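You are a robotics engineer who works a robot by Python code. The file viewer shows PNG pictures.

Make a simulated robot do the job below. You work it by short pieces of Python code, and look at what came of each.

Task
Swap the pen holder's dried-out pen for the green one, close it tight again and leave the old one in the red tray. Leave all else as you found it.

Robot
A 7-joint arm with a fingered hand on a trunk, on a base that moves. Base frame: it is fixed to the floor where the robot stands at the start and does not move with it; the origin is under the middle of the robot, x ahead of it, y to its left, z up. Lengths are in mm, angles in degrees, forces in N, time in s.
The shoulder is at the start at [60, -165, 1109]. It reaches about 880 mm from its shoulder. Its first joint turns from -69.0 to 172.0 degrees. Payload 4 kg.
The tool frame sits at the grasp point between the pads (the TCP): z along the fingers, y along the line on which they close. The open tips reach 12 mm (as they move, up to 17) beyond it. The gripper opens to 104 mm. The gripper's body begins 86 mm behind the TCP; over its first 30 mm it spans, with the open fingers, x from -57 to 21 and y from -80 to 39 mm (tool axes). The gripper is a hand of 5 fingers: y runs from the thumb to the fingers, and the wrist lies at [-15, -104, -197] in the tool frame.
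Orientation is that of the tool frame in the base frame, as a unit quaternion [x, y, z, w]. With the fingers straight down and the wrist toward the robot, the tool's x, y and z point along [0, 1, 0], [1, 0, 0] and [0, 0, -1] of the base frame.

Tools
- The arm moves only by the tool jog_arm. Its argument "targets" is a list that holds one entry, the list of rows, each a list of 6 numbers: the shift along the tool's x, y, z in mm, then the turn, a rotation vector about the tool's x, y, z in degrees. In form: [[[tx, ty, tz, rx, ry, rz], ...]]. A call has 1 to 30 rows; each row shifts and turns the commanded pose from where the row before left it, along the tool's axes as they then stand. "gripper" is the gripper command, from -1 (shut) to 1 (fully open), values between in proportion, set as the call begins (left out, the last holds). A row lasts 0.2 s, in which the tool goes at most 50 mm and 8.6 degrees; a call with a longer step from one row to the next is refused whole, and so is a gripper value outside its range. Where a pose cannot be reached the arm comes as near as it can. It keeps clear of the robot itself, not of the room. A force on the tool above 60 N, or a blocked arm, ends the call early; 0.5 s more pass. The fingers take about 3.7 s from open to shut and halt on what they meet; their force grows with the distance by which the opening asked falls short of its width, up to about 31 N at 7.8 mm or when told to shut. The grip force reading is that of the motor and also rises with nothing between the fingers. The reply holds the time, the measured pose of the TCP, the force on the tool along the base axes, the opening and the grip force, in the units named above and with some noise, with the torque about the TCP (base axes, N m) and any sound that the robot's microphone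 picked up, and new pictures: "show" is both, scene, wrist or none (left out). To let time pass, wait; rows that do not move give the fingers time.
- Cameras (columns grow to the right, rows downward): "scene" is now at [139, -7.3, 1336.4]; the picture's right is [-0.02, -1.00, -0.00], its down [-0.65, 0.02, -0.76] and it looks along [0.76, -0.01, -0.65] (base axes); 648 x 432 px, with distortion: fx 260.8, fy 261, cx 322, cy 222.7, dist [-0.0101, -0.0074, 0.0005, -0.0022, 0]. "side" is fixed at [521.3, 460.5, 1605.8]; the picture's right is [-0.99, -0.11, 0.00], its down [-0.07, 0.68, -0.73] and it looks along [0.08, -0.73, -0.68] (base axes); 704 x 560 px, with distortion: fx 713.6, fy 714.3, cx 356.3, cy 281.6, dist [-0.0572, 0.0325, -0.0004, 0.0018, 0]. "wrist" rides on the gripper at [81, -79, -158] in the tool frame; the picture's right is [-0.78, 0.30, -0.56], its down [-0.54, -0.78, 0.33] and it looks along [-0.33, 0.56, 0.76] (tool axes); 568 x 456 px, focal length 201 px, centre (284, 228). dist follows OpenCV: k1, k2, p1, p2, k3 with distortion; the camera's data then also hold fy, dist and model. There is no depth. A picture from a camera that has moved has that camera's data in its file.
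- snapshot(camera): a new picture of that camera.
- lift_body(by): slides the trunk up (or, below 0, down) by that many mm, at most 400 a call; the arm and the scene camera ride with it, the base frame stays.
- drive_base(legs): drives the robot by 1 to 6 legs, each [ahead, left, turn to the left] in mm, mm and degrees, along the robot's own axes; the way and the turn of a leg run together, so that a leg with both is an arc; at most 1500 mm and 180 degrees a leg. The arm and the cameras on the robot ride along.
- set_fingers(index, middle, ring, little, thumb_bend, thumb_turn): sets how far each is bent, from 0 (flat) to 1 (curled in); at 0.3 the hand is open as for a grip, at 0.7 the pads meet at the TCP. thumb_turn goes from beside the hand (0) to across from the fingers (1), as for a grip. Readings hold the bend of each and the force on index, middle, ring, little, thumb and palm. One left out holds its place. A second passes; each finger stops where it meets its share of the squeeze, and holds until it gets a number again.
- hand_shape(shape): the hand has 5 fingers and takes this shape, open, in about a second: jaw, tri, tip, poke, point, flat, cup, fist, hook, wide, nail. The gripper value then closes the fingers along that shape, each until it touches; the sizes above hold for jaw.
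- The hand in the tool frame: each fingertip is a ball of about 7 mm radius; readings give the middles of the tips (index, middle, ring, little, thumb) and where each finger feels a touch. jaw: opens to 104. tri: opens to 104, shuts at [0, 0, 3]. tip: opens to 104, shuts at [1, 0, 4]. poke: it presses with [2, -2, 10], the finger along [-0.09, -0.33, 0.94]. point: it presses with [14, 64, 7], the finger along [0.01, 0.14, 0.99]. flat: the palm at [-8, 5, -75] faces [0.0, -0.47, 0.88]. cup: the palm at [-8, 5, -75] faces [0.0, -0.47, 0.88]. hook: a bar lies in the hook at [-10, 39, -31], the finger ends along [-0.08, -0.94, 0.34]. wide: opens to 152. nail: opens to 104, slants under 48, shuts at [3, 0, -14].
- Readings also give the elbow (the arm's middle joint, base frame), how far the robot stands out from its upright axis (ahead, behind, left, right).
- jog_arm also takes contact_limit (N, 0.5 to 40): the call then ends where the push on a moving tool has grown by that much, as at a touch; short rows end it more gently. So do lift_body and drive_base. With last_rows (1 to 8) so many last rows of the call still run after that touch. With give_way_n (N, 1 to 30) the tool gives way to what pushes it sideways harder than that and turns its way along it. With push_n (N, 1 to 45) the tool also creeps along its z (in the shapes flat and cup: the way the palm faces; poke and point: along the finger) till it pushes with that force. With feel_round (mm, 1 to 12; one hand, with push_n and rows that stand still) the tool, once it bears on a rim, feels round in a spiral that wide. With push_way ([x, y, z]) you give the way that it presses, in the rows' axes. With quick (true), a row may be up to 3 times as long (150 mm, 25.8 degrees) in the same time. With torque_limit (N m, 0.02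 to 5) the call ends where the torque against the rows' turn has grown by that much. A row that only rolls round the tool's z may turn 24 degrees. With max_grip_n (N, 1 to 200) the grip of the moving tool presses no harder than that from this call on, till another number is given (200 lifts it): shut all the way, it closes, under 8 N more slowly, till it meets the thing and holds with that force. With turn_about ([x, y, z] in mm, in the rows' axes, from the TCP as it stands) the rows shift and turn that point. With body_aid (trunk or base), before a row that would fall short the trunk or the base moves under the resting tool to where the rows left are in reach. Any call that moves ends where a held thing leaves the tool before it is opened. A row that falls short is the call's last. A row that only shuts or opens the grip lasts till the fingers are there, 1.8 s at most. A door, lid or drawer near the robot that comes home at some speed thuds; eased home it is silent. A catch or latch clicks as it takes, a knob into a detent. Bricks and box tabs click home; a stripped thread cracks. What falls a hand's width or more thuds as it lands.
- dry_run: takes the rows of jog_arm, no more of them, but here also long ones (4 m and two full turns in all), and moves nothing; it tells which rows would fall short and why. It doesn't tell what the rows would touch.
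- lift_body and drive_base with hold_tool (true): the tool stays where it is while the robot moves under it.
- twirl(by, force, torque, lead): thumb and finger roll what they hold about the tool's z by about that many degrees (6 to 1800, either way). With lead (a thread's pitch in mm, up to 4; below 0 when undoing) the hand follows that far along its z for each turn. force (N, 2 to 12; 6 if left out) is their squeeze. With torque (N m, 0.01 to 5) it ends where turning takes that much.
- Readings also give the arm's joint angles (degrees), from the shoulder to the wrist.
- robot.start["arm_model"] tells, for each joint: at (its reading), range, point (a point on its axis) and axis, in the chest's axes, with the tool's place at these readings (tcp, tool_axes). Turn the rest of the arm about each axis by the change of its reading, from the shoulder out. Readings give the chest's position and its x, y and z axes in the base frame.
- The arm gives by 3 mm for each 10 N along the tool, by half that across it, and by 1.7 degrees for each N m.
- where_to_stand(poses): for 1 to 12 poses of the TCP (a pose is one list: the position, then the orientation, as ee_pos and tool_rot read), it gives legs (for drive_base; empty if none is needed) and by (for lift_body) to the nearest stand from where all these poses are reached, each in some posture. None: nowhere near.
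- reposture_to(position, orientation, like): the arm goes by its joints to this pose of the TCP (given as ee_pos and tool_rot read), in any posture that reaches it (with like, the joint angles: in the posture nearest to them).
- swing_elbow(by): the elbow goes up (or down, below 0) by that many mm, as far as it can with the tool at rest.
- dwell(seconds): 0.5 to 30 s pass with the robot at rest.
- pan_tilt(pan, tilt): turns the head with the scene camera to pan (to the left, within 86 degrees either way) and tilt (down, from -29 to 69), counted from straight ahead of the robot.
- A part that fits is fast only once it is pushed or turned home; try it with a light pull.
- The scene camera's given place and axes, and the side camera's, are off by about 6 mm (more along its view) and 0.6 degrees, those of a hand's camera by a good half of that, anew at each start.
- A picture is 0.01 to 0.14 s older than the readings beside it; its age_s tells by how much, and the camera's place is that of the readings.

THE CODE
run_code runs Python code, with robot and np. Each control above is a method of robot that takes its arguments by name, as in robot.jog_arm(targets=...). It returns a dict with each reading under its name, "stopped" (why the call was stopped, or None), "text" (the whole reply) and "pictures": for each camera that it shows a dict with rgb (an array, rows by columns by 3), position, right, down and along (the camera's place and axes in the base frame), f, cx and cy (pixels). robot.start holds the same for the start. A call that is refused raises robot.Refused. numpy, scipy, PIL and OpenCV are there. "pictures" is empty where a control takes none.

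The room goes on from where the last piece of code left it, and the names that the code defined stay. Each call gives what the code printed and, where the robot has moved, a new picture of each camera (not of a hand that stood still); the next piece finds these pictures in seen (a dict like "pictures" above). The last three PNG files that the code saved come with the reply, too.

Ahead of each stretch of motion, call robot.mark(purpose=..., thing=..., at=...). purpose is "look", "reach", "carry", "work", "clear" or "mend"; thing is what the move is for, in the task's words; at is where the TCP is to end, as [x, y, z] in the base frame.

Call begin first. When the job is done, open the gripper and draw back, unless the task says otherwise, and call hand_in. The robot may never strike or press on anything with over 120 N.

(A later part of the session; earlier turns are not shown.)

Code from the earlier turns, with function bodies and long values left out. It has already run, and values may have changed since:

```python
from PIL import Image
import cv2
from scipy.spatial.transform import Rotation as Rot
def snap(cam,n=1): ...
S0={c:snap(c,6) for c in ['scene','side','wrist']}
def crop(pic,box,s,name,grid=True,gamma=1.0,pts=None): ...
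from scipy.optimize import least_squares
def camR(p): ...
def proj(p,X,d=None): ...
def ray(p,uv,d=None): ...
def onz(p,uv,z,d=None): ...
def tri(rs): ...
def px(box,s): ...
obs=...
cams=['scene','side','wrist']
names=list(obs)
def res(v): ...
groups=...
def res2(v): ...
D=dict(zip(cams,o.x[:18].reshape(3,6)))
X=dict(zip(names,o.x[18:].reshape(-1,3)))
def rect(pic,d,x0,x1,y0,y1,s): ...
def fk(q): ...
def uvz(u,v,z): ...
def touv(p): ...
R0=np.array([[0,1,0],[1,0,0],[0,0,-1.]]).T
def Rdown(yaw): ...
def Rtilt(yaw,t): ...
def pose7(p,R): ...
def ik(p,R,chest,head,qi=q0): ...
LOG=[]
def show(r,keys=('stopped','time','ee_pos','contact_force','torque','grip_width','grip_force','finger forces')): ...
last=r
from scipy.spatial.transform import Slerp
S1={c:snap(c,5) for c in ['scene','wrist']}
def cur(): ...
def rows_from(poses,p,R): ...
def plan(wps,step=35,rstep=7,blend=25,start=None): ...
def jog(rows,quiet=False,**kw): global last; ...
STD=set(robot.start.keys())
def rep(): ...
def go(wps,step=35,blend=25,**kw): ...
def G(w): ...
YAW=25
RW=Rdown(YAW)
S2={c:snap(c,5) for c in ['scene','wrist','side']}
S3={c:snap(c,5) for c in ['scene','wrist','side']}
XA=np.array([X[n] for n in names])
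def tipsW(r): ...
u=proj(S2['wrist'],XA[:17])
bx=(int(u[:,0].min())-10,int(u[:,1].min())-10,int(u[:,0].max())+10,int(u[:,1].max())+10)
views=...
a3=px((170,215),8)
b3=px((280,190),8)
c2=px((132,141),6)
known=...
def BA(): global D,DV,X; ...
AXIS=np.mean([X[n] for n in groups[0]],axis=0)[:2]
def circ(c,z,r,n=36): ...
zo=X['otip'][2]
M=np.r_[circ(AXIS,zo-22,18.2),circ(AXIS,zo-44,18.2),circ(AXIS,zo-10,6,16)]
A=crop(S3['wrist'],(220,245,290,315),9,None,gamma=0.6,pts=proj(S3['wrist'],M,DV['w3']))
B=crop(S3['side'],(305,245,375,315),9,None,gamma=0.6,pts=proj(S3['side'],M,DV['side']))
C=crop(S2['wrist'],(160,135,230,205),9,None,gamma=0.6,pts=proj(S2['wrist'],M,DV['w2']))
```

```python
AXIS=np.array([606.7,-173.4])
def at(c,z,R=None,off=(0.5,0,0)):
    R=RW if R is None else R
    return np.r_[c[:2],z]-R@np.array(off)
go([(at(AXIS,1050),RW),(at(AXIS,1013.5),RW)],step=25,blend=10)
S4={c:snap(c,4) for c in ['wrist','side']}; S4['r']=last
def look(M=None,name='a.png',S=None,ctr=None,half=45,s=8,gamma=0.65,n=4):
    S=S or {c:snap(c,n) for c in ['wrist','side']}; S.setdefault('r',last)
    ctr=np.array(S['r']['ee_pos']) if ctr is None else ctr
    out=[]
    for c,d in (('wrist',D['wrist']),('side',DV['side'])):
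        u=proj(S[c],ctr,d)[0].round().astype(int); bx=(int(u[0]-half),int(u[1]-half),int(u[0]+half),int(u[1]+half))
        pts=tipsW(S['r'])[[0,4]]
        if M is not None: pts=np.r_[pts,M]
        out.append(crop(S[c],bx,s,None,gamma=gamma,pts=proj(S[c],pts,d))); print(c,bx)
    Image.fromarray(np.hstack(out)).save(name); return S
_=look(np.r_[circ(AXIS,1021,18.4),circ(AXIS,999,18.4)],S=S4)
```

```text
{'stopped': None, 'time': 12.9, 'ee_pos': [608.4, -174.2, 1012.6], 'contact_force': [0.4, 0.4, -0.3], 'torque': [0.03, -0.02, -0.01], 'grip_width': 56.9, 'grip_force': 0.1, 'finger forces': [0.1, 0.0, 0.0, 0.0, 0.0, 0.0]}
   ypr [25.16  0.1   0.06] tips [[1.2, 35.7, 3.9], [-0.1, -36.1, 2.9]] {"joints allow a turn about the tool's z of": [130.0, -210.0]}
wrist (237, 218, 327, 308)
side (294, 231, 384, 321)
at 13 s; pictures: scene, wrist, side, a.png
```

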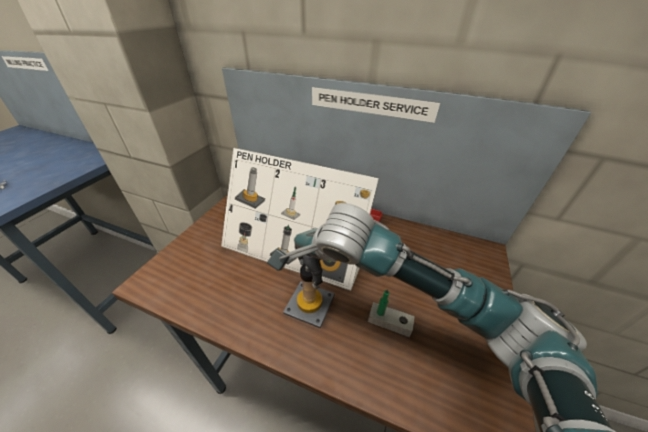

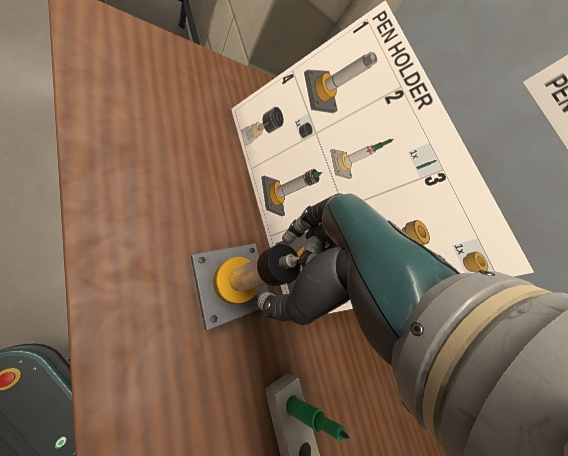

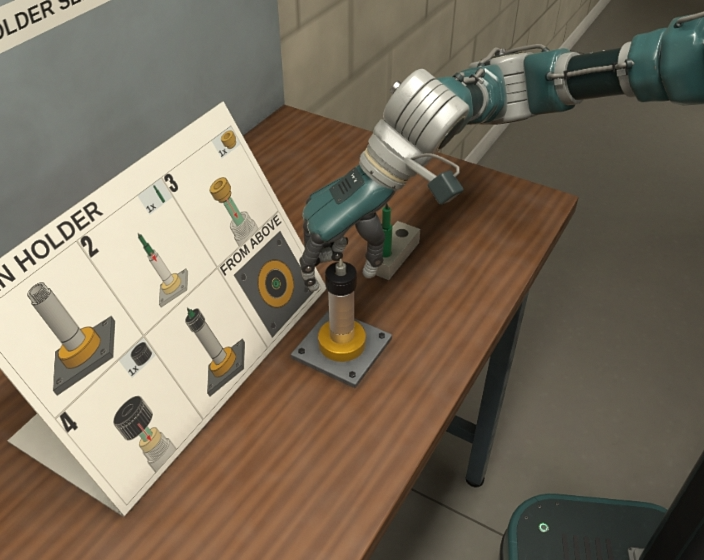

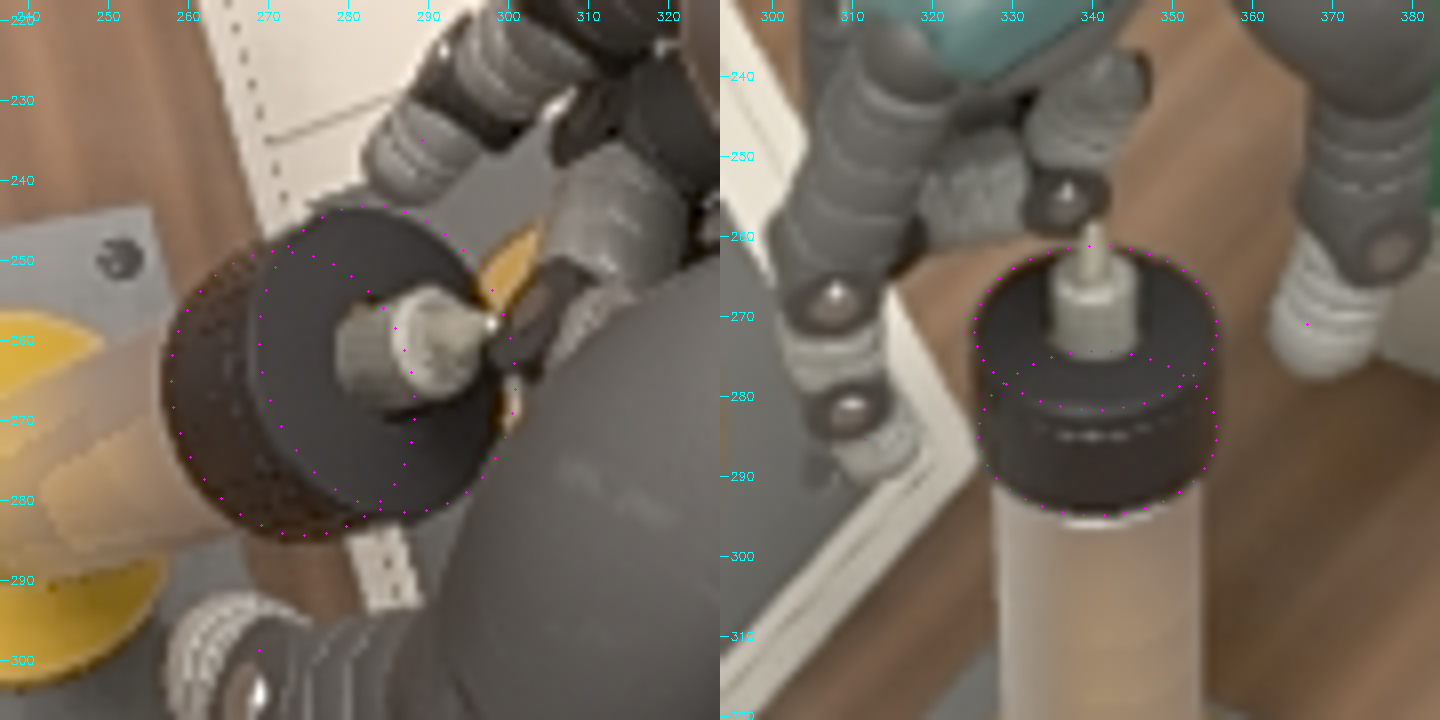

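```python
Z6=[0.0]*6
def nudge(d,n=1,still=0,**kw):
    p,R=cur(); row=[float(x) for x in np.r_[R.T@np.array(d,float)/n,0,0,0]]
    return jog([row]*n+[Z6]*still,**kw)
nudge([-1.7,0.5,0.5],gripper=G(43))
jog([Z6]*3,gripper=-1,max_grip_n=10); print(last['text'])
S5=look(np.r_[circ(AXIS,1021,18.4),circ(AXIS,999,18.4)])
```

```text
{'stopped': None, 'time': 13.5, 'ee_pos': [604.7, -173.6, 1012.6], 'contact_force': [-0.3, 0.5, -0.7], 'torque': [0.01, 0.01, -0.02], 'grip_width': 45.7, 'grip_force': 1.9, 'finger forces': [0.0, 0.1, 0.1, 0.0, 0.0, 0.1]}
   ypr [25.16  0.13  0.22] tips [[0.2, 28.8, 3.8], [0.3, -29.5, 2.5]] {"joints allow a turn about the tool's z of": [150.0, -210.0]}
{'stopped': None, 'time': 14.8, 'ee_pos': [605.6, -173.5, 1012.3], 'contact_force': [3.2, 0.5, 0.3], 'torque': [-0.02, -0.01, -0.03], 'grip_width': 35.9, 'grip_force': 9.9, 'finger forces': [8.8, 0.1, 0.0, 0.0, 6.1, 0.1]}
   ypr [24.91  0.25  0.03] tips [[0.6, 25.7, 4.0], [1.4, -22.8, 1.6]] {'mean force': [2.43, 0.67, -0.34], 'touch': [[0.7, 20.0, 4.8], None, None, None, [-0.8, -17.5, 2.8]], "joints allow a turn about the tool's z of": [150.0, -210.0]}
time: 14.8
ee_pos: [605.6, -173.5, 1012.3]
tool_rot: [0.538, 0.843, -0.001, -0.002]
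contact_force: [3.2, 0.5, 0.3]
mean force: [2.43, 0.67, -0.34]
torque: [-0.02, -0.01, -0.03]
grip_width: 35.9
grip_force: 9.9
shape: tip
bend: [0.56, 1.0, 1.0, 1.0, 0.57, 1.0]
finger forces: [8.8, 0.1, 0.0, 0.0, 6.1, 0.1]
fingertips: [[0.6, 25.7, 4.0], [-8.9, -2.9, -57.2], [-25.3, -5.3, -63.2], [-37.0, -5.8, -70.2], [1.4, -22.8, 1.6]]
touch: [[0.7, 20.0, 4.8], -, -, -, [-0.8, -17.5, 2.8]]
joint angles: [57.6, 31.6, -58.8, 115.5, 43.0, -85.3, 43.0]
elbow: [404.2, -509.1, 1098.0]
joints allow a turn about the tool's z of: [150.0, -210.0]
trunk travel left (down, up): [-745.0, 165.0]
robot x, y, heading: [90.7, -180.9, -0.0]
stands out: [569.0, 240.0, 240.0, 406.0]
chest position: [90.7, -180.9, 1249.3]
chest axes: [[1.0, -0.0043, -0.0032], [0.0043, 1.0, 0.0018], [0.0032, -0.0018, 1.0]]
head pan, tilt: [-1.2, 40.4]
wrist (235, 219, 325, 309)
side (296, 232, 386, 322)
at 15 s; pictures: scene, wrist, side, a.png
```

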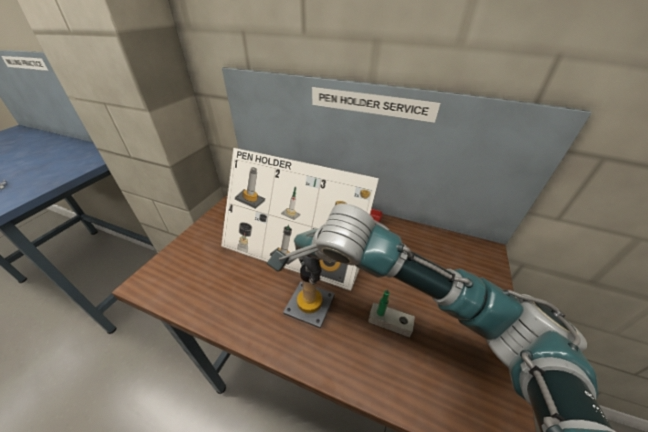

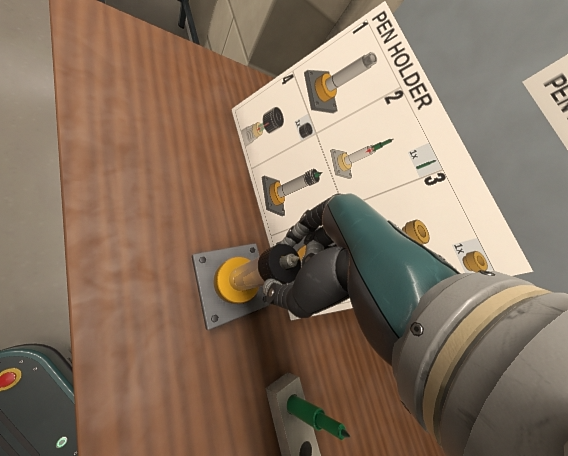

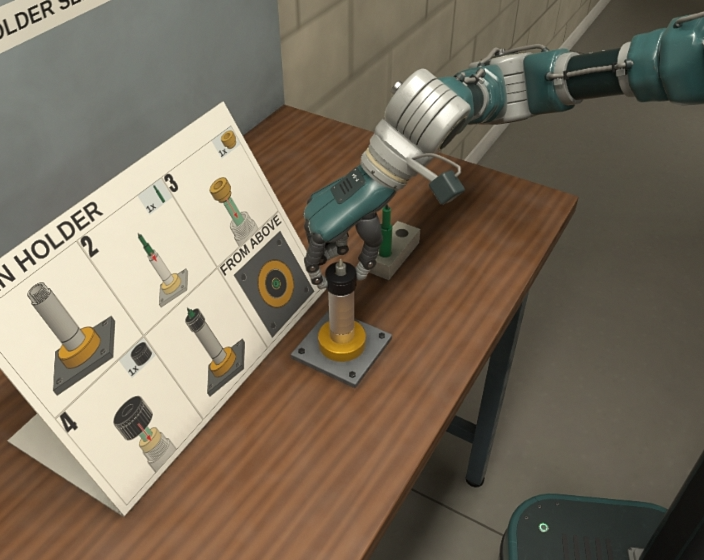

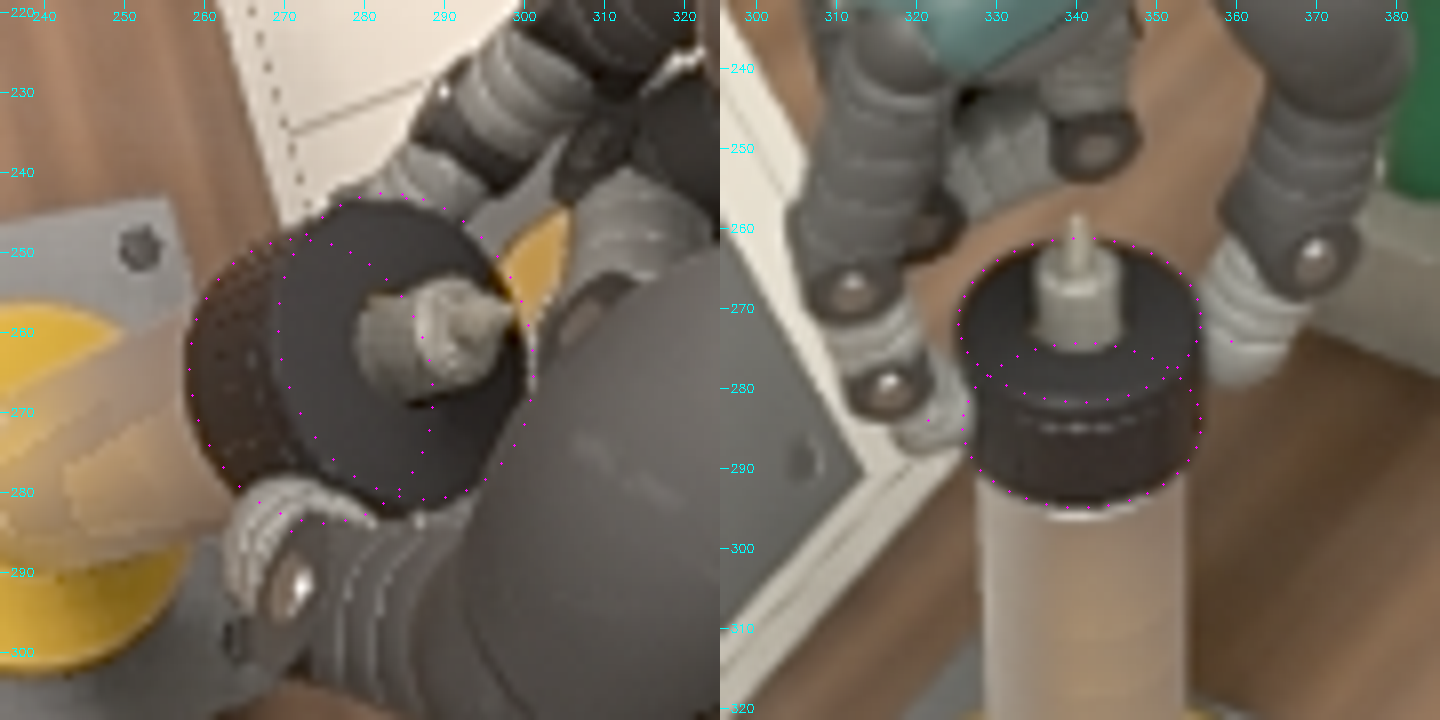

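```python
# at-rest tool pose from the wrist picture's data
_R=Rot.from_quat(robot.start['tool_rot']).as_matrix()
CAMP=_R.T@(S0['wrist']['position']-np.array(robot.start['ee_pos'])); CAMR=_R.T@camR(S0['wrist'])
def toolpose(w):
    R=camR(w)@CAMR.T; return np.array(w['position'])-R@CAMP,R
for S in (S1,S2,S3,S4,S5): print(toolpose(S['wrist'])[0],S['r']['ee_pos'])
robot.mark(purpose='work',thing="pen holder's cap (unscrew)",at=[607,-174,1022])
nudge([1.2,0.0,0.3],still=2,gripper=-1,max_grip_n=28)
for i in range(3):
    jog([[0,0,0,0,0,-3.0]]*2,torque_limit=0.9)
    if last['stopped']: break
_=look(np.r_[circ(AXIS,1021,18.4),circ(AXIS,999,18.4)])
```

```text
[ 372.53 -664.24 1230.8 ] [373.1, -664.5, 1228.8]
[ 526.7  -340.85 1126.17] [527.4, -339.9, 1125.3]
[ 611.63 -170.87 1071.36] [609.8, -171.3, 1070.4]
[ 606.84 -174.13 1013.65] [608.4, -174.2, 1012.6]
[ 606.32 -174.4  1013.39] [605.6, -173.5, 1012.3]
{'stopped': None, 'time': 15.9, 'ee_pos': [607.1, -172.8, 1012.0], 'contact_force': [2.5, -0.5, 0.1], 'torque': [-0.03, 0.03, 0.02], 'grip_width': 30.4, 'grip_force': 12.6, 'finger forces': [12.4, 0.1, 0.0, 0.1, 10.7, 0.0]}
   ypr [25.07  0.13  0.22] tips [[-0.7, 22.7, 3.0], [-0.1, -22.5, 2.4]] {'mean force': [1.44, -0.64, 0.19], 'touch': [[0.5, 19.1, 3.6], None, None, None, [-1.6, -18.5, 2.3]], "joints allow a turn about the tool's z of": [130.0, -210.0]}
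{'stopped': None, 'time': 16.8, 'ee_pos': [606.5, -172.2, 1014.1], 'contact_force': [0.5, 0.5, 0.1], 'torque': [-0.01, -0.05, -0.01], 'grip_width': 29.7, 'grip_force': 12.4, 'finger forces': [12.4, 0.0, 0.0, 0.0, 11.7, 0.1]}
   ypr [30.67  0.3   0.17] tips [[-0.7, 22.7, 3.0], [2.5, -23.4, 2.2]] {'touch': [[0.3, 18.8, 4.7], None, None, None, [0.1, -17.9, 3.0]], "joints allow a turn about the tool's z of": [130.0, -200.0]}
{'stopped': None, 'time': 17.7, 'ee_pos': [606.6, -175.5, 1013.6], 'contact_force': [3.8, -2.9, 0.1], 'torque': [0.07, -0.1, -0.02], 'grip_width': 32.2, 'grip_force': 28.0, 'finger forces': [21.8, 0.0, 0.1, 0.0, 20.4, 0.1]}
   ypr [36.77  0.26  0.26] tips [[5.1, 22.9, 4.0], [-1.9, -21.9, 1.9]] {'touch': [[5.6, 18.6, 3.9], None, None, None, [-2.0, -17.1, 2.5]], "joints allow a turn about the tool's z of": [140.0, -190.0]}
{'stopped': None, 'time': 18.6, 'ee_pos': [606.9, -175.4, 1013.7], 'contact_force': [2.9, -0.7, -0.9], 'torque': [0.0, -0.02, 0.06], 'grip_width': 31.0, 'grip_force': 23.9, 'finger forces': [16.5, 0.0, 0.1, 0.0, 14.0, 0.0]}
   ypr [42.71  0.22  0.35] tips [[1.3, 22.7, 3.6], [1.9, -22.9, 3.3]] {'touch': [[0.8, 18.6, 3.8], None, None, None, [1.4, -18.2, 3.6]], "joints allow a turn about the tool's z of": [140.0, -190.0]}
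wrist (236, 220, 326, 310)
side (296, 230, 386, 320)
at 19 s; pictures: scene, wrist, side, a.png
```

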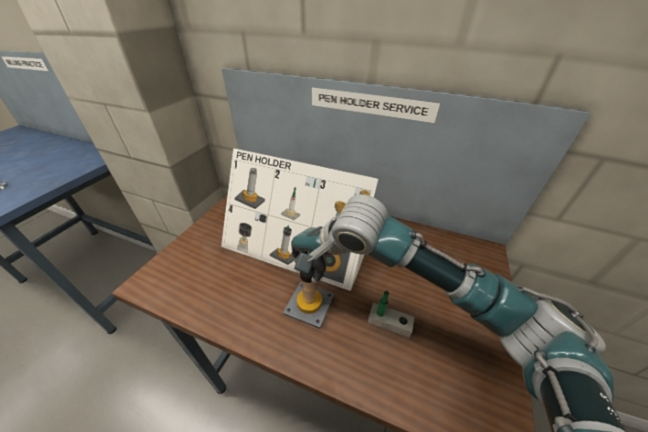

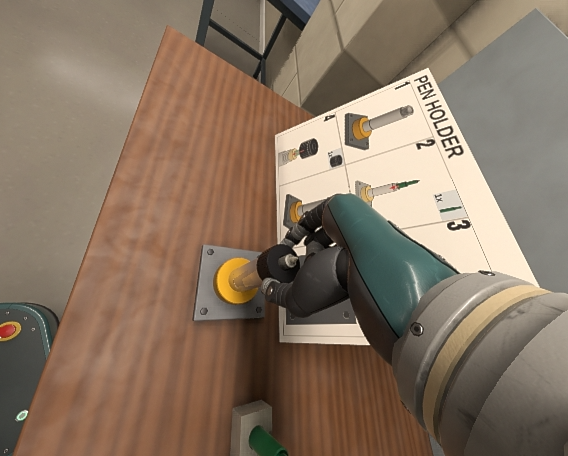

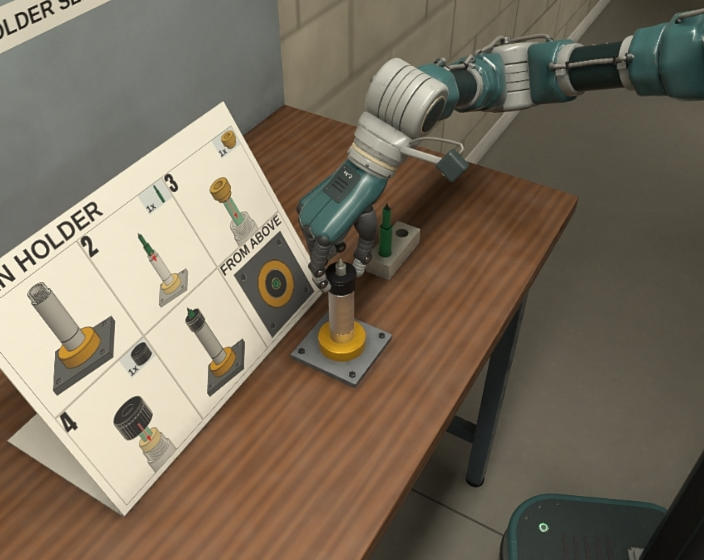

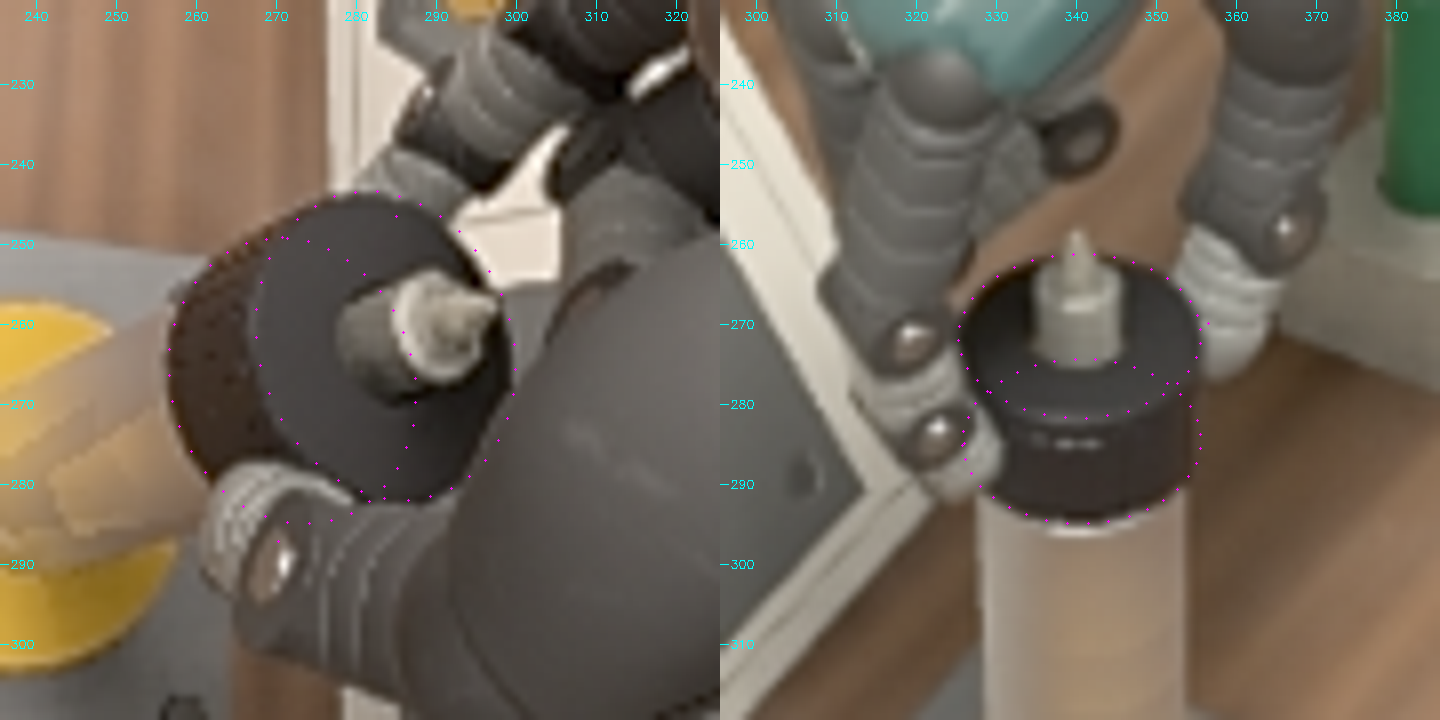

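```python
last=robot.twirl(by=-360,force=6,lead=-2.0); print(last['text']); rep()
S6=look(np.r_[circ(AXIS,1021,18.4),circ(AXIS,999,18.4)]); print(toolpose(S6['wrist'])[0])
```

```text
time: 52.4
ee_pos: [608.0, -172.1, 1016.2]
tool_rot: [0.403, 0.915, 0.005, -0.008]
contact_force: [-0.4, -1.0, -0.3]
mean force: [-0.14, 0.12, 0.21]
torque: [0.05, 0.0, -0.01]
grip_width: 43.7
grip_force: 0.1
shape: tip
bend: [0.51, 0.93, 0.96, 0.97, 0.51, 1.0]
finger forces: [0.0, 0.0, 0.1, 0.0, 0.1, 0.0]
fingertips: [[-0.8, 30.1, 5.1], [-7.9, -4.2, -47.7], [-24.9, -7.2, -55.7], [-36.6, -8.3, -63.1], [0.0, -29.9, 3.6]]
joint angles: [95.6, 39.4, -103.3, 111.5, 68.0, -47.7, 39.6]
elbow: [419.2, -548.6, 1272.9]
trunk travel left (down, up): [-745.0, 165.0]
robot x, y, heading: [90.6, -180.9, -0.0]
stands out: [580.0, 240.0, 240.0, 438.0]
chest position: [90.5, -181.7, 1250.7]
chest axes: [[1.0, -0.0043, -0.0027], [0.0043, 1.0, 0.0022], [0.0027, -0.0022, 1.0]]
head pan, tilt: [-1.2, 40.4]
fingers rolled: -360.0
strokes: 4
{'stopped': None, 'time': 52.4, 'ee_pos': [608.0, -172.1, 1016.2], 'contact_force': [-0.4, -1.0, -0.3], 'torque': [0.05, 0.0, -0.01], 'grip_width': 43.7, 'grip_force': 0.1, 'finger forces': [0.0, 0.0, 0.1, 0.0, 0.1, 0.0]}
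   ypr [42.45  0.61  0.89] tips [[-0.8, 30.1, 5.1], [0.0, -29.9, 3.6]] {'mean force': [-0.14, 0.12, 0.21], 'fingers rolled': -360.0, 'strokes': 4}
wrist (236, 218, 326, 308)
side (294, 230, 384, 320)
[ 608.69 -172.72 1016.36]
at 52 s; pictures: scene, wrist, side, a.png
```

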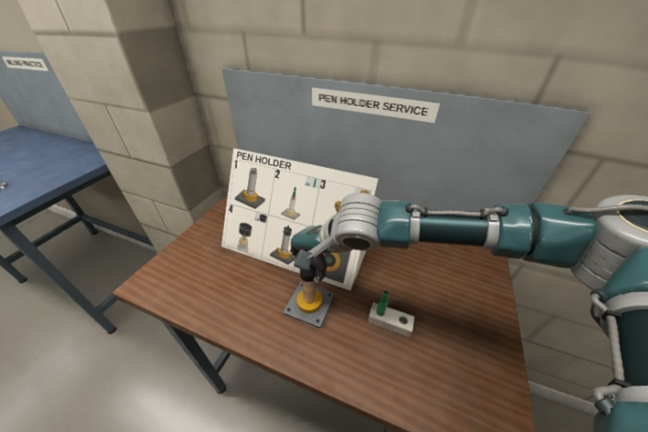

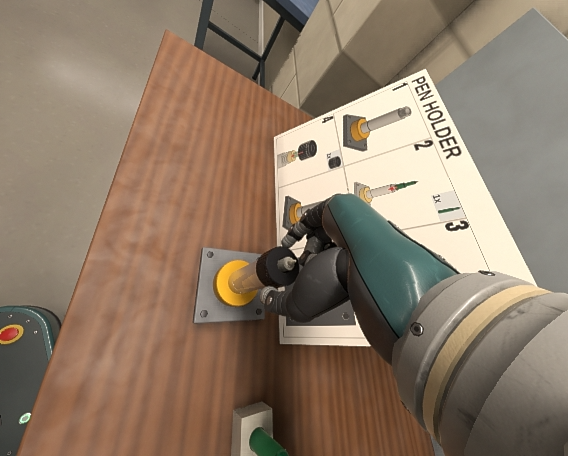

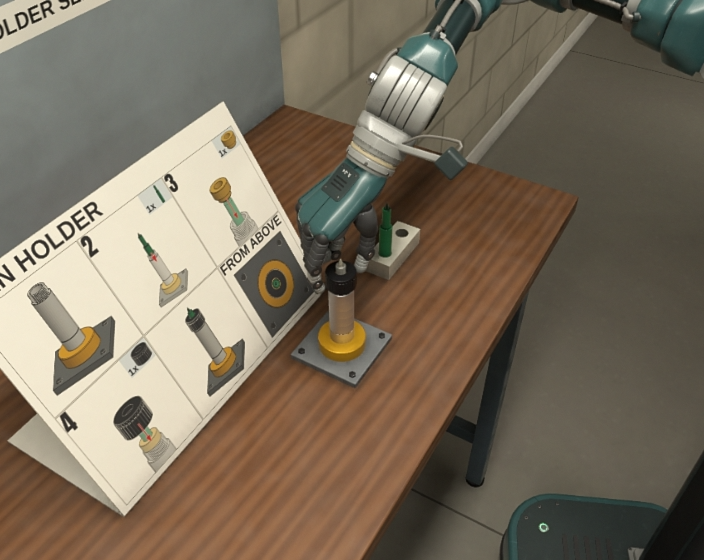

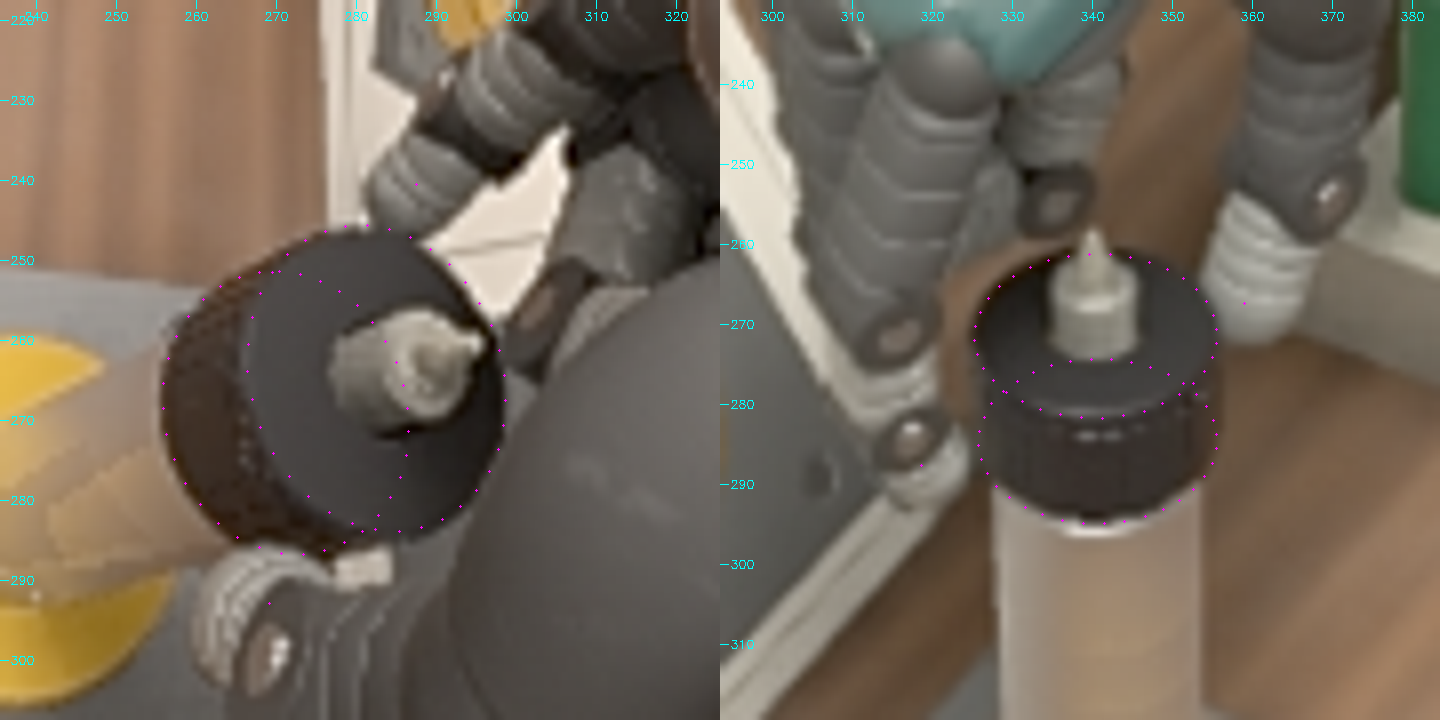

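```python
from scipy.ndimage import map_coordinates
def edge(pic,x,y0,y1,ch=0):
    col=pic['rgb'][y0:y1+1,x,ch].astype(float); a,b=col[0],col[-1]
    f=(col-b)/(a-b); return y0-0.5+f.sum()
k=(proj(S0['side'],np.r_[AXIS,1020],DV['side'])-proj(S0['side'],np.r_[AXIS,1021],DV['side']))[0,1]; print('px/mm',k)
for x in (333,334,346,347,348):
    print(x,[round(edge(S['side'],x,257,266),2) for S in (S0,S4,S5,S6)])
for S in (S0,S4,S5,S6): print(S['side']['rgb'][270:300,338:343,1].mean(1).round())
```

```text
px/mm 0.6073116374815868
333 [np.float64(262.63), np.float64(273.1), np.float64(264.89), np.float64(266.45)]
334 [np.float64(261.98), np.float64(268.13), np.float64(263.3), np.float64(262.15)]
346 [np.float64(261.06), np.float64(261.31), np.float64(261.39), np.float64(257.53)]
347 [np.float64(262.01), np.float64(262.05), np.float64(261.96), np.float64(260.83)]
348 [np.float64(262.3), np.float64(262.35), np.float64(262.19), np.float64(260.48)]
[ 99.  99.  92.  91.  91.  81.  39.  36.  38.  38.  38.  45.  54.  31.  22.  49.  22.  19.  20.  20.  20.  20.  20.  19.  14.  56. 166.  95.  88.
  91.]
[ 92.  92.  86.  85.  84.  74.  31.  27.  29.  29.  30.  37.  48.  28.  22.  50.  22.  19.  20.  19.  20.  20.  20.  19.  13.  56. 166.  93.  85.
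  88.]
[ 92.  91.  85.  85.  83.  74.  31.  27.  29.  29.  29.  37.  48.  27.  22.  49.  22.  19.  20.  20.  20.  20.  20.  19.  13.  56. 166.  93.  85.
  88.]
[ 89.  88.  83.  86.  79.  32.  28.  30.  30.  30.  35.  59.  30.  21.  49.  22.  19.  20.  20.  20.  20.  19.  20.  18.  19.  81. 193.  97.  86.
  90.]
at 52 s; pictures: none, as the robot has not moved
```

```python
dd=np.mean([toolpose(S['wrist'])[1].T@(toolpose(S['wrist'])[0]-np.array(S['r']['ee_pos'])) for S in (S1,S2,S3,S4,S5,S6)]+[np.zeros(3)],axis=0)
CAMP=CAMP+dd; print(CAMP)
def cur2():
    w=robot.snapshot(camera='wrist')['pictures']['wrist']; p,R=toolpose(w); p1,R1=cur()
    return 0.65*p+0.35*p1,Rot.from_matrix([R,R1]).mean().as_matrix()
p,R=cur2(); print(p)
RC=Rdown(42.5)
jog(rows_from([(at(AXIS,1015.3,RC,(0,0,0)),RC)],p,R))
last=robot.twirl(by=-1080,force=6,lead=-1.7); rep()
S7=look(np.r_[circ(AXIS,1027.8,18.4),circ(AXIS,1005.8,18.4)]); print(toolpose(S7['wrist'])[0])
print(S7['side']['rgb'][262:300,338:343,1].mean(1).round())
```

```text
[  82.31  -78.22 -157.95]
[ 608.36 -172.3  1015.74]
{'stopped': None, 'time': 53.1, 'ee_pos': [606.9, -173.5, 1015.5], 'contact_force': [0.4, 0.1, 0.7], 'torque': [0.0, -0.03, -0.02], 'grip_width': 43.6, 'grip_force': 0.0, 'finger forces': [0.1, 0.0, 0.1, 0.1, 0.0, 0.0]}
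   ypr [42.46 -0.24  0.27] tips [[-0.8, 30.1, 5.1], [0.0, -29.9, 3.6]] {"joints allow a turn about the tool's z of": [140.0, -190.0]}
{'stopped': None, 'time': 114.5, 'ee_pos': [606.2, -173.1, 1020.4], 'contact_force': [0.2, 0.3, -0.8], 'torque': [0.02, -0.02, 0.02], 'grip_width': 45.6, 'grip_force': 0.0, 'finger forces': [0.1, 0.1, 0.1, 0.0, 0.1, 0.1]}
   ypr [-147.54    0.2     0.11] tips [[0.1, 28.9, 4.2], [0.2, -31.2, 3.0]] {'mean force': [0.22, -0.22, -0.44], 'fingers rolled': -890.0, 'strokes': 6}
wrist (238, 218, 328, 308)
side (296, 227, 386, 317)
[ 608.31 -173.   1020.02]
[ 70.  72.  75.  72.  75.  94. 101.  65.  60.  62.  42.  19.  17.  18.  18.  19.  34.  50.  20.  24.  36.  21.  18.  18.  18.  19.  19.  19.  16.
  30. 123. 229. 185. 108. 178.  94.  84.  88.]
at 115 s; pictures: scene, wrist, side, a.png
```

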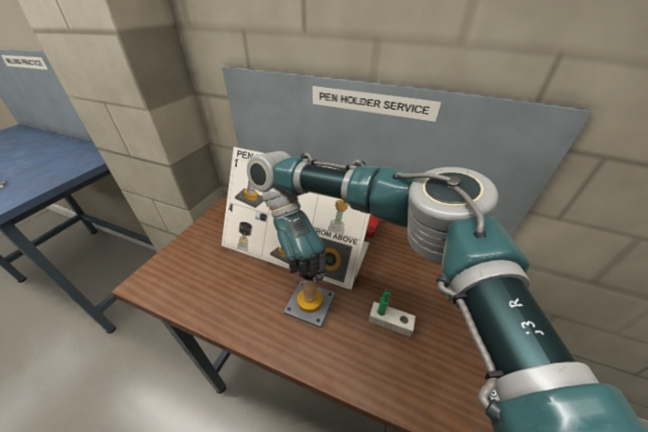

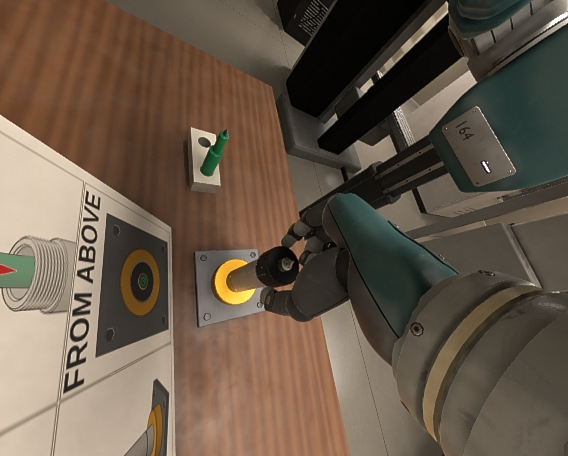

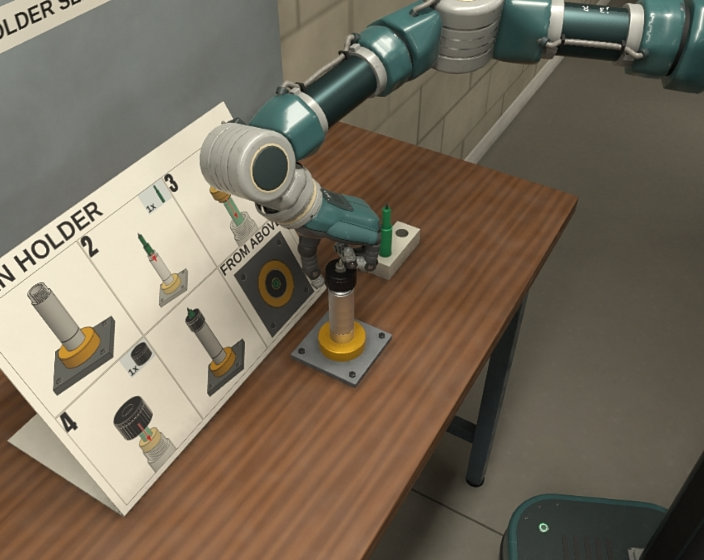

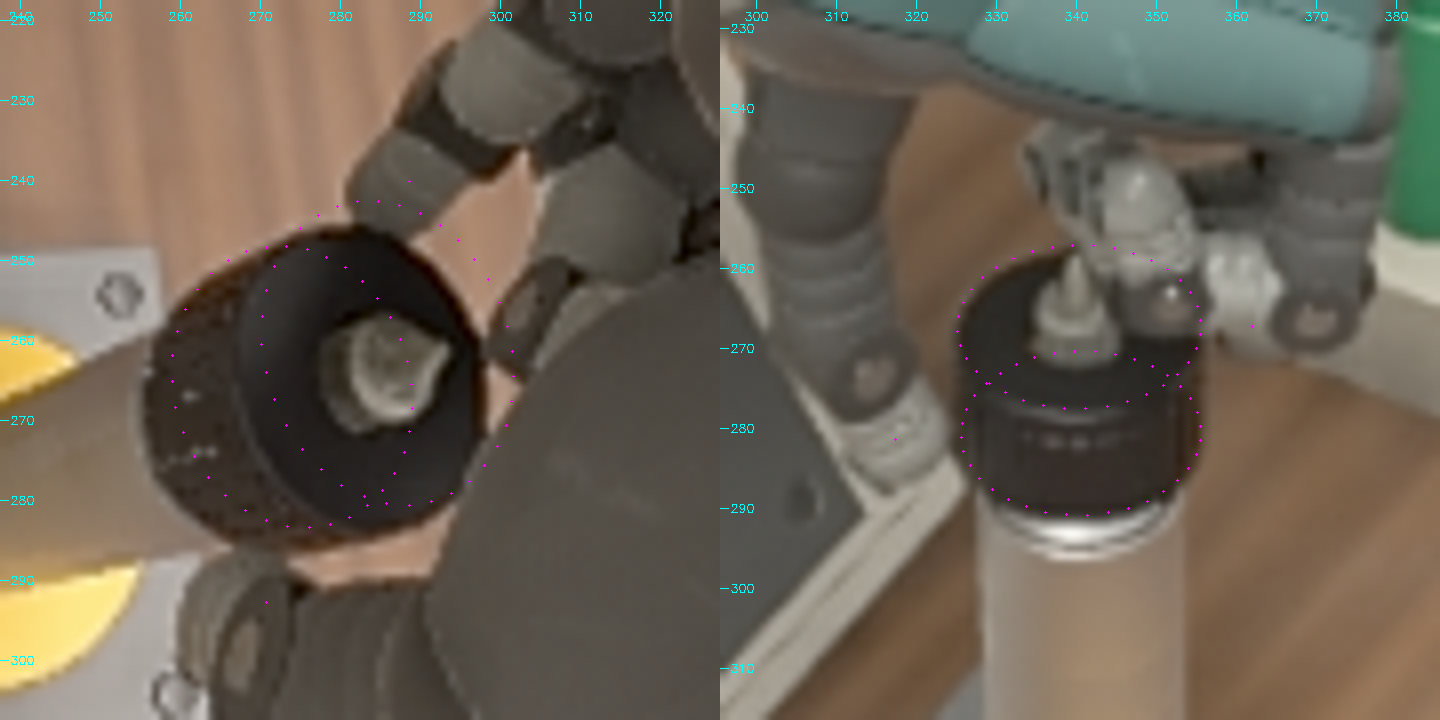

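```python
print(last['text'])
for bx in [(20,380,200,530),(190,90,240,120),(365,200,425,280)]:
    a=S0['side']['rgb'][bx[1]:bx[3],bx[0]:bx[2]].mean(2); b_=S7['side']['rgb'][bx[1]:bx[3],bx[0]:bx[2]].mean(2)
    print(cv2.phaseCorrelate(a,b_,cv2.createHanningWindow(a.shape[::-1],cv2.CV_64F)))
p,R=cur(); cam=p+R@CAMP; cu=touv(cam); b0=touv(X['cardBR']); b1=touv(X['cardTR']); print(cu,b0,b1)
n=np.array([-(b1[2]-b0[2]),0,b1[0]-b0[0]]); n/=np.linalg.norm(n)
for yaw in range(-150,0,20): print(yaw,((touv(p+Rdown(yaw)@CAMP)-b0)@n).round(),((touv(p+Rdown(yaw)@np.array([-15,-104,-197]))-b0)@n).round())
print(robot.dry_run(targets=[[[0,0,0,0,0,-12]]*20])['text'])
crop(S7['wrist'],(0,200,200,400),5,'a.png')
```

```text
time: 114.5
ee_pos: [606.2, -173.1, 1020.4]
tool_rot: [0.876, -0.481, -0.002, 0.0]
contact_force: [0.2, 0.3, -0.8]
mean force: [0.22, -0.22, -0.44]
torque: [0.02, -0.02, 0.02]
grip_width: 45.6
grip_force: 0.0
shape: tip
bend: [0.52, 0.93, 0.96, 0.97, 0.53, 1.0]
finger forces: [0.1, 0.1, 0.1, 0.0, 0.1, 0.1]
fingertips: [[0.1, 28.9, 4.2], [-8.1, -4.2, -46.7], [-25.3, -5.7, -56.0], [-37.6, -8.4, -63.6], [0.2, -31.2, 3.0]]
joint angles: [93.9, 4.6, -102.6, 61.4, 114.3, -115.0, -155.0]
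elbow: [486.6, -353.3, 1266.8]
trunk travel left (down, up): [-742.0, 168.0]
robot x, y, heading: [90.6, -180.9, -0.0]
stands out: [661.0, 240.0, 240.0, 249.0]
chest position: [92.1, -179.1, 1247.7]
chest axes: [[1.0, -0.0043, -0.0033], [0.0043, 1.0, 0.001], [0.0033, -0.001, 1.0]]
head pan, tilt: [-1.2, 40.4]
fingers rolled: -890.0
strokes: 6
((-7.687819936563756e-05, -0.008955027785574998), 0.9933898776410617)
((0.017574538752121782, -0.040416646553394386), 0.9980066232743567)
((0.0018442142184618149, 0.044754613051168235), 1.0157583985322465)
[ 736.46  109.38 1177.91] [702.42   3.11 883.32] [ 851.55    3.86 1146.06]
-150 116.0 191.0
-130 126.0 221.0
-110 147.0 253.0
-90 176.0 282.0
-70 210.0 305.0
-50 244.0 320.0
-30 274.0 324.0
-10 297.0 318.0
would fall short: row 3, 4, 5, 6, 7, 8, 9, 10, 11, 12, 13, 14, 15, 16, 17, 18 (row 3: joint 6, 7 at its end (1 is at the shoulder); short by 2.0 mm and 14.0 degrees; another posture of the arm reaches the last pose; with body_aid the robot looks for a place from which the rows are in reach)
fingertips at the last pose, as now bent (base frame): [[606.0, -145.0, 1017.0], [615.0, -178.0, 1067.0], [633.0, -179.0, 1077.0], [645.0, -180.0, 1083.0], [609.0, -205.0, 1017.0]]
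at 115 s; pictures: scene, wrist, side, a.png
```

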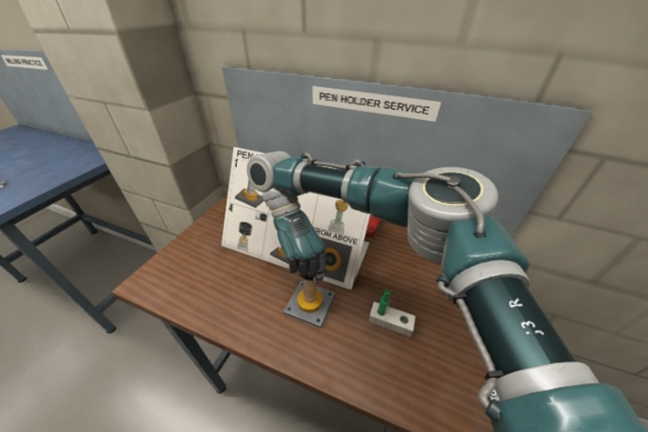

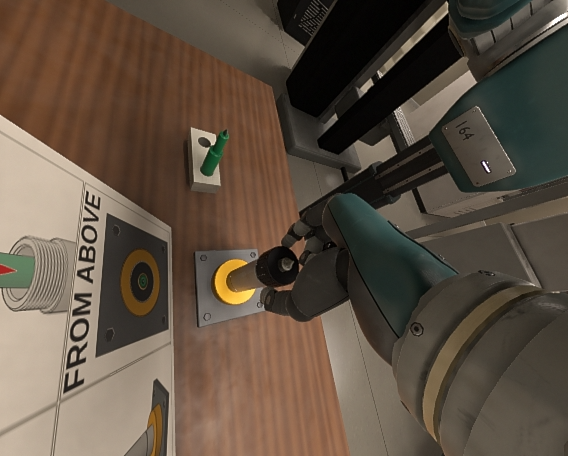

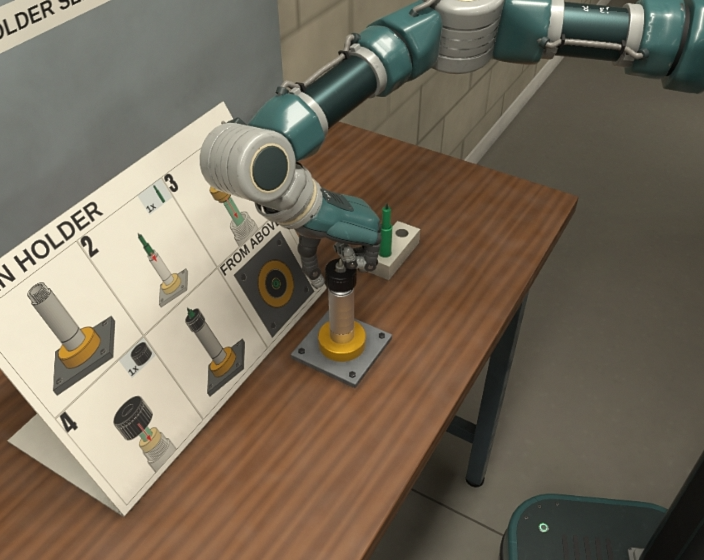

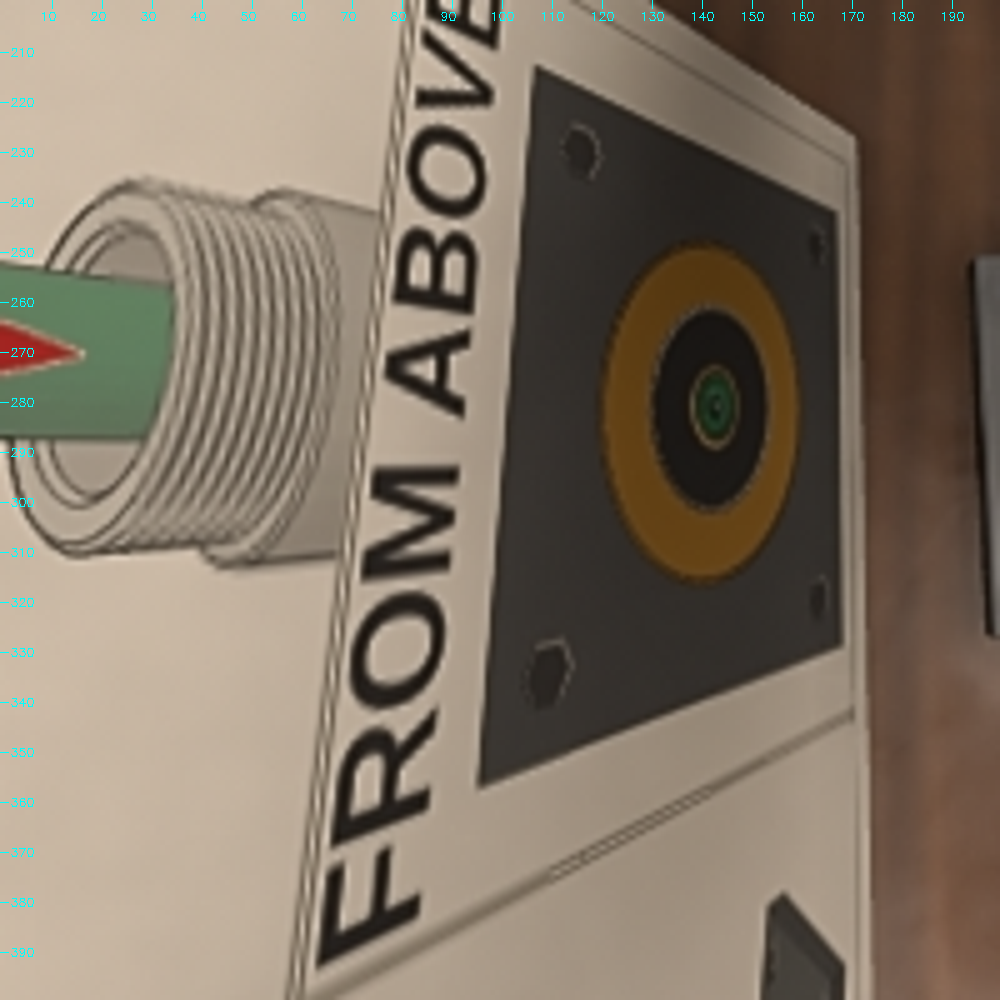

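```python
def roll(deg,dz=0.0,rate=12):
    n=1
    while True:
        w=np.minimum(1,np.minimum(np.arange(1,n+1),np.arange(n,0,-1))/2.5)
        if w.sum()*rate>=abs(deg): break
        n+=1
    w=w/w.sum(); return [[0,0,float(dz*x),0,0,float(deg*x)] for x in w]
def yawnow(): return Rot.from_matrix(cur()[1]@R0.T).as_euler('zyx',degrees=True)[0]
def brief(tag):
    r=last; print(tag,r['stopped'],'t',r['time'],'p',r['ee_pos'],'yaw %.0f'%yawnow(),'F',r.get('mean force',r['contact_force']),'T',r['torque'],'w',r['grip_width'],'ff',r['finger forces'][0],r['finger forces'][4],'touch',[t for t in r.get('touch',[]) if t is not None],{k:v for k,v in r.items() if k not in STD and k not in('touch','mean force') and 'joints allow' not in k})
def prof(): 
    p=snap('side',3); print(p['rgb'][262:299,338:343,1].mean(1).round().astype(int)); return p
print(robot.dry_run(targets=[roll(252.5,rate=18)])['text'])
jog([Z6],gripper=G(54),quiet=True)
jog(roll(252.5,rate=18),quiet=True); brief('back')
jog([Z6],gripper=-1,max_grip_n=9,quiet=True); brief('grip')
jog(roll(-180,-0.75),torque_limit=0.4,quiet=True); brief('turn')
_=prof()
```

```text
every row is in reach
fingertips at the last pose, as now bent (base frame): [[629.0, -192.0, 1016.0], [599.0, -178.0, 1067.0], [587.0, -189.0, 1077.0], [577.0, -197.0, 1083.0], [583.0, -154.0, 1018.0]]
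back None t 119.0 p [605.2, -173.2, 1020.0] yaw -40 F [-0.4, 0.4, -0.8] T [0.0, 0.0, -0.02] w 53.3 ff 0.0 0.0 touch [] {}
grip None t 120.7 p [605.7, -173.6, 1020.0] yaw -40 F [0.19, -0.08, -0.07] T [-0.01, -0.03, -0.02] w 33.1 ff 8.6 7.7 touch [[1.3, 18.9, 4.6], [0.5, -17.3, 3.7]] {}
turn None t 124.5 p [606.5, -171.4, 1021.7] yaw 141 F [2.8, 2.0, 2.2] T [0.01, -0.03, -0.02] w 31.8 ff 7.7 8.7 touch [[0.9, 17.0, 4.4], [-0.8, -19.0, 3.0]] {}
[ 38  34  32  32  38  46  46  40  39  38  30  22  18  15  15  20  42  22  17  26  19  18  18  18  18  18  19  18  15  71 194 239 191 113 184  97  87]
at 125 s; pictures: scene, wrist, side
```

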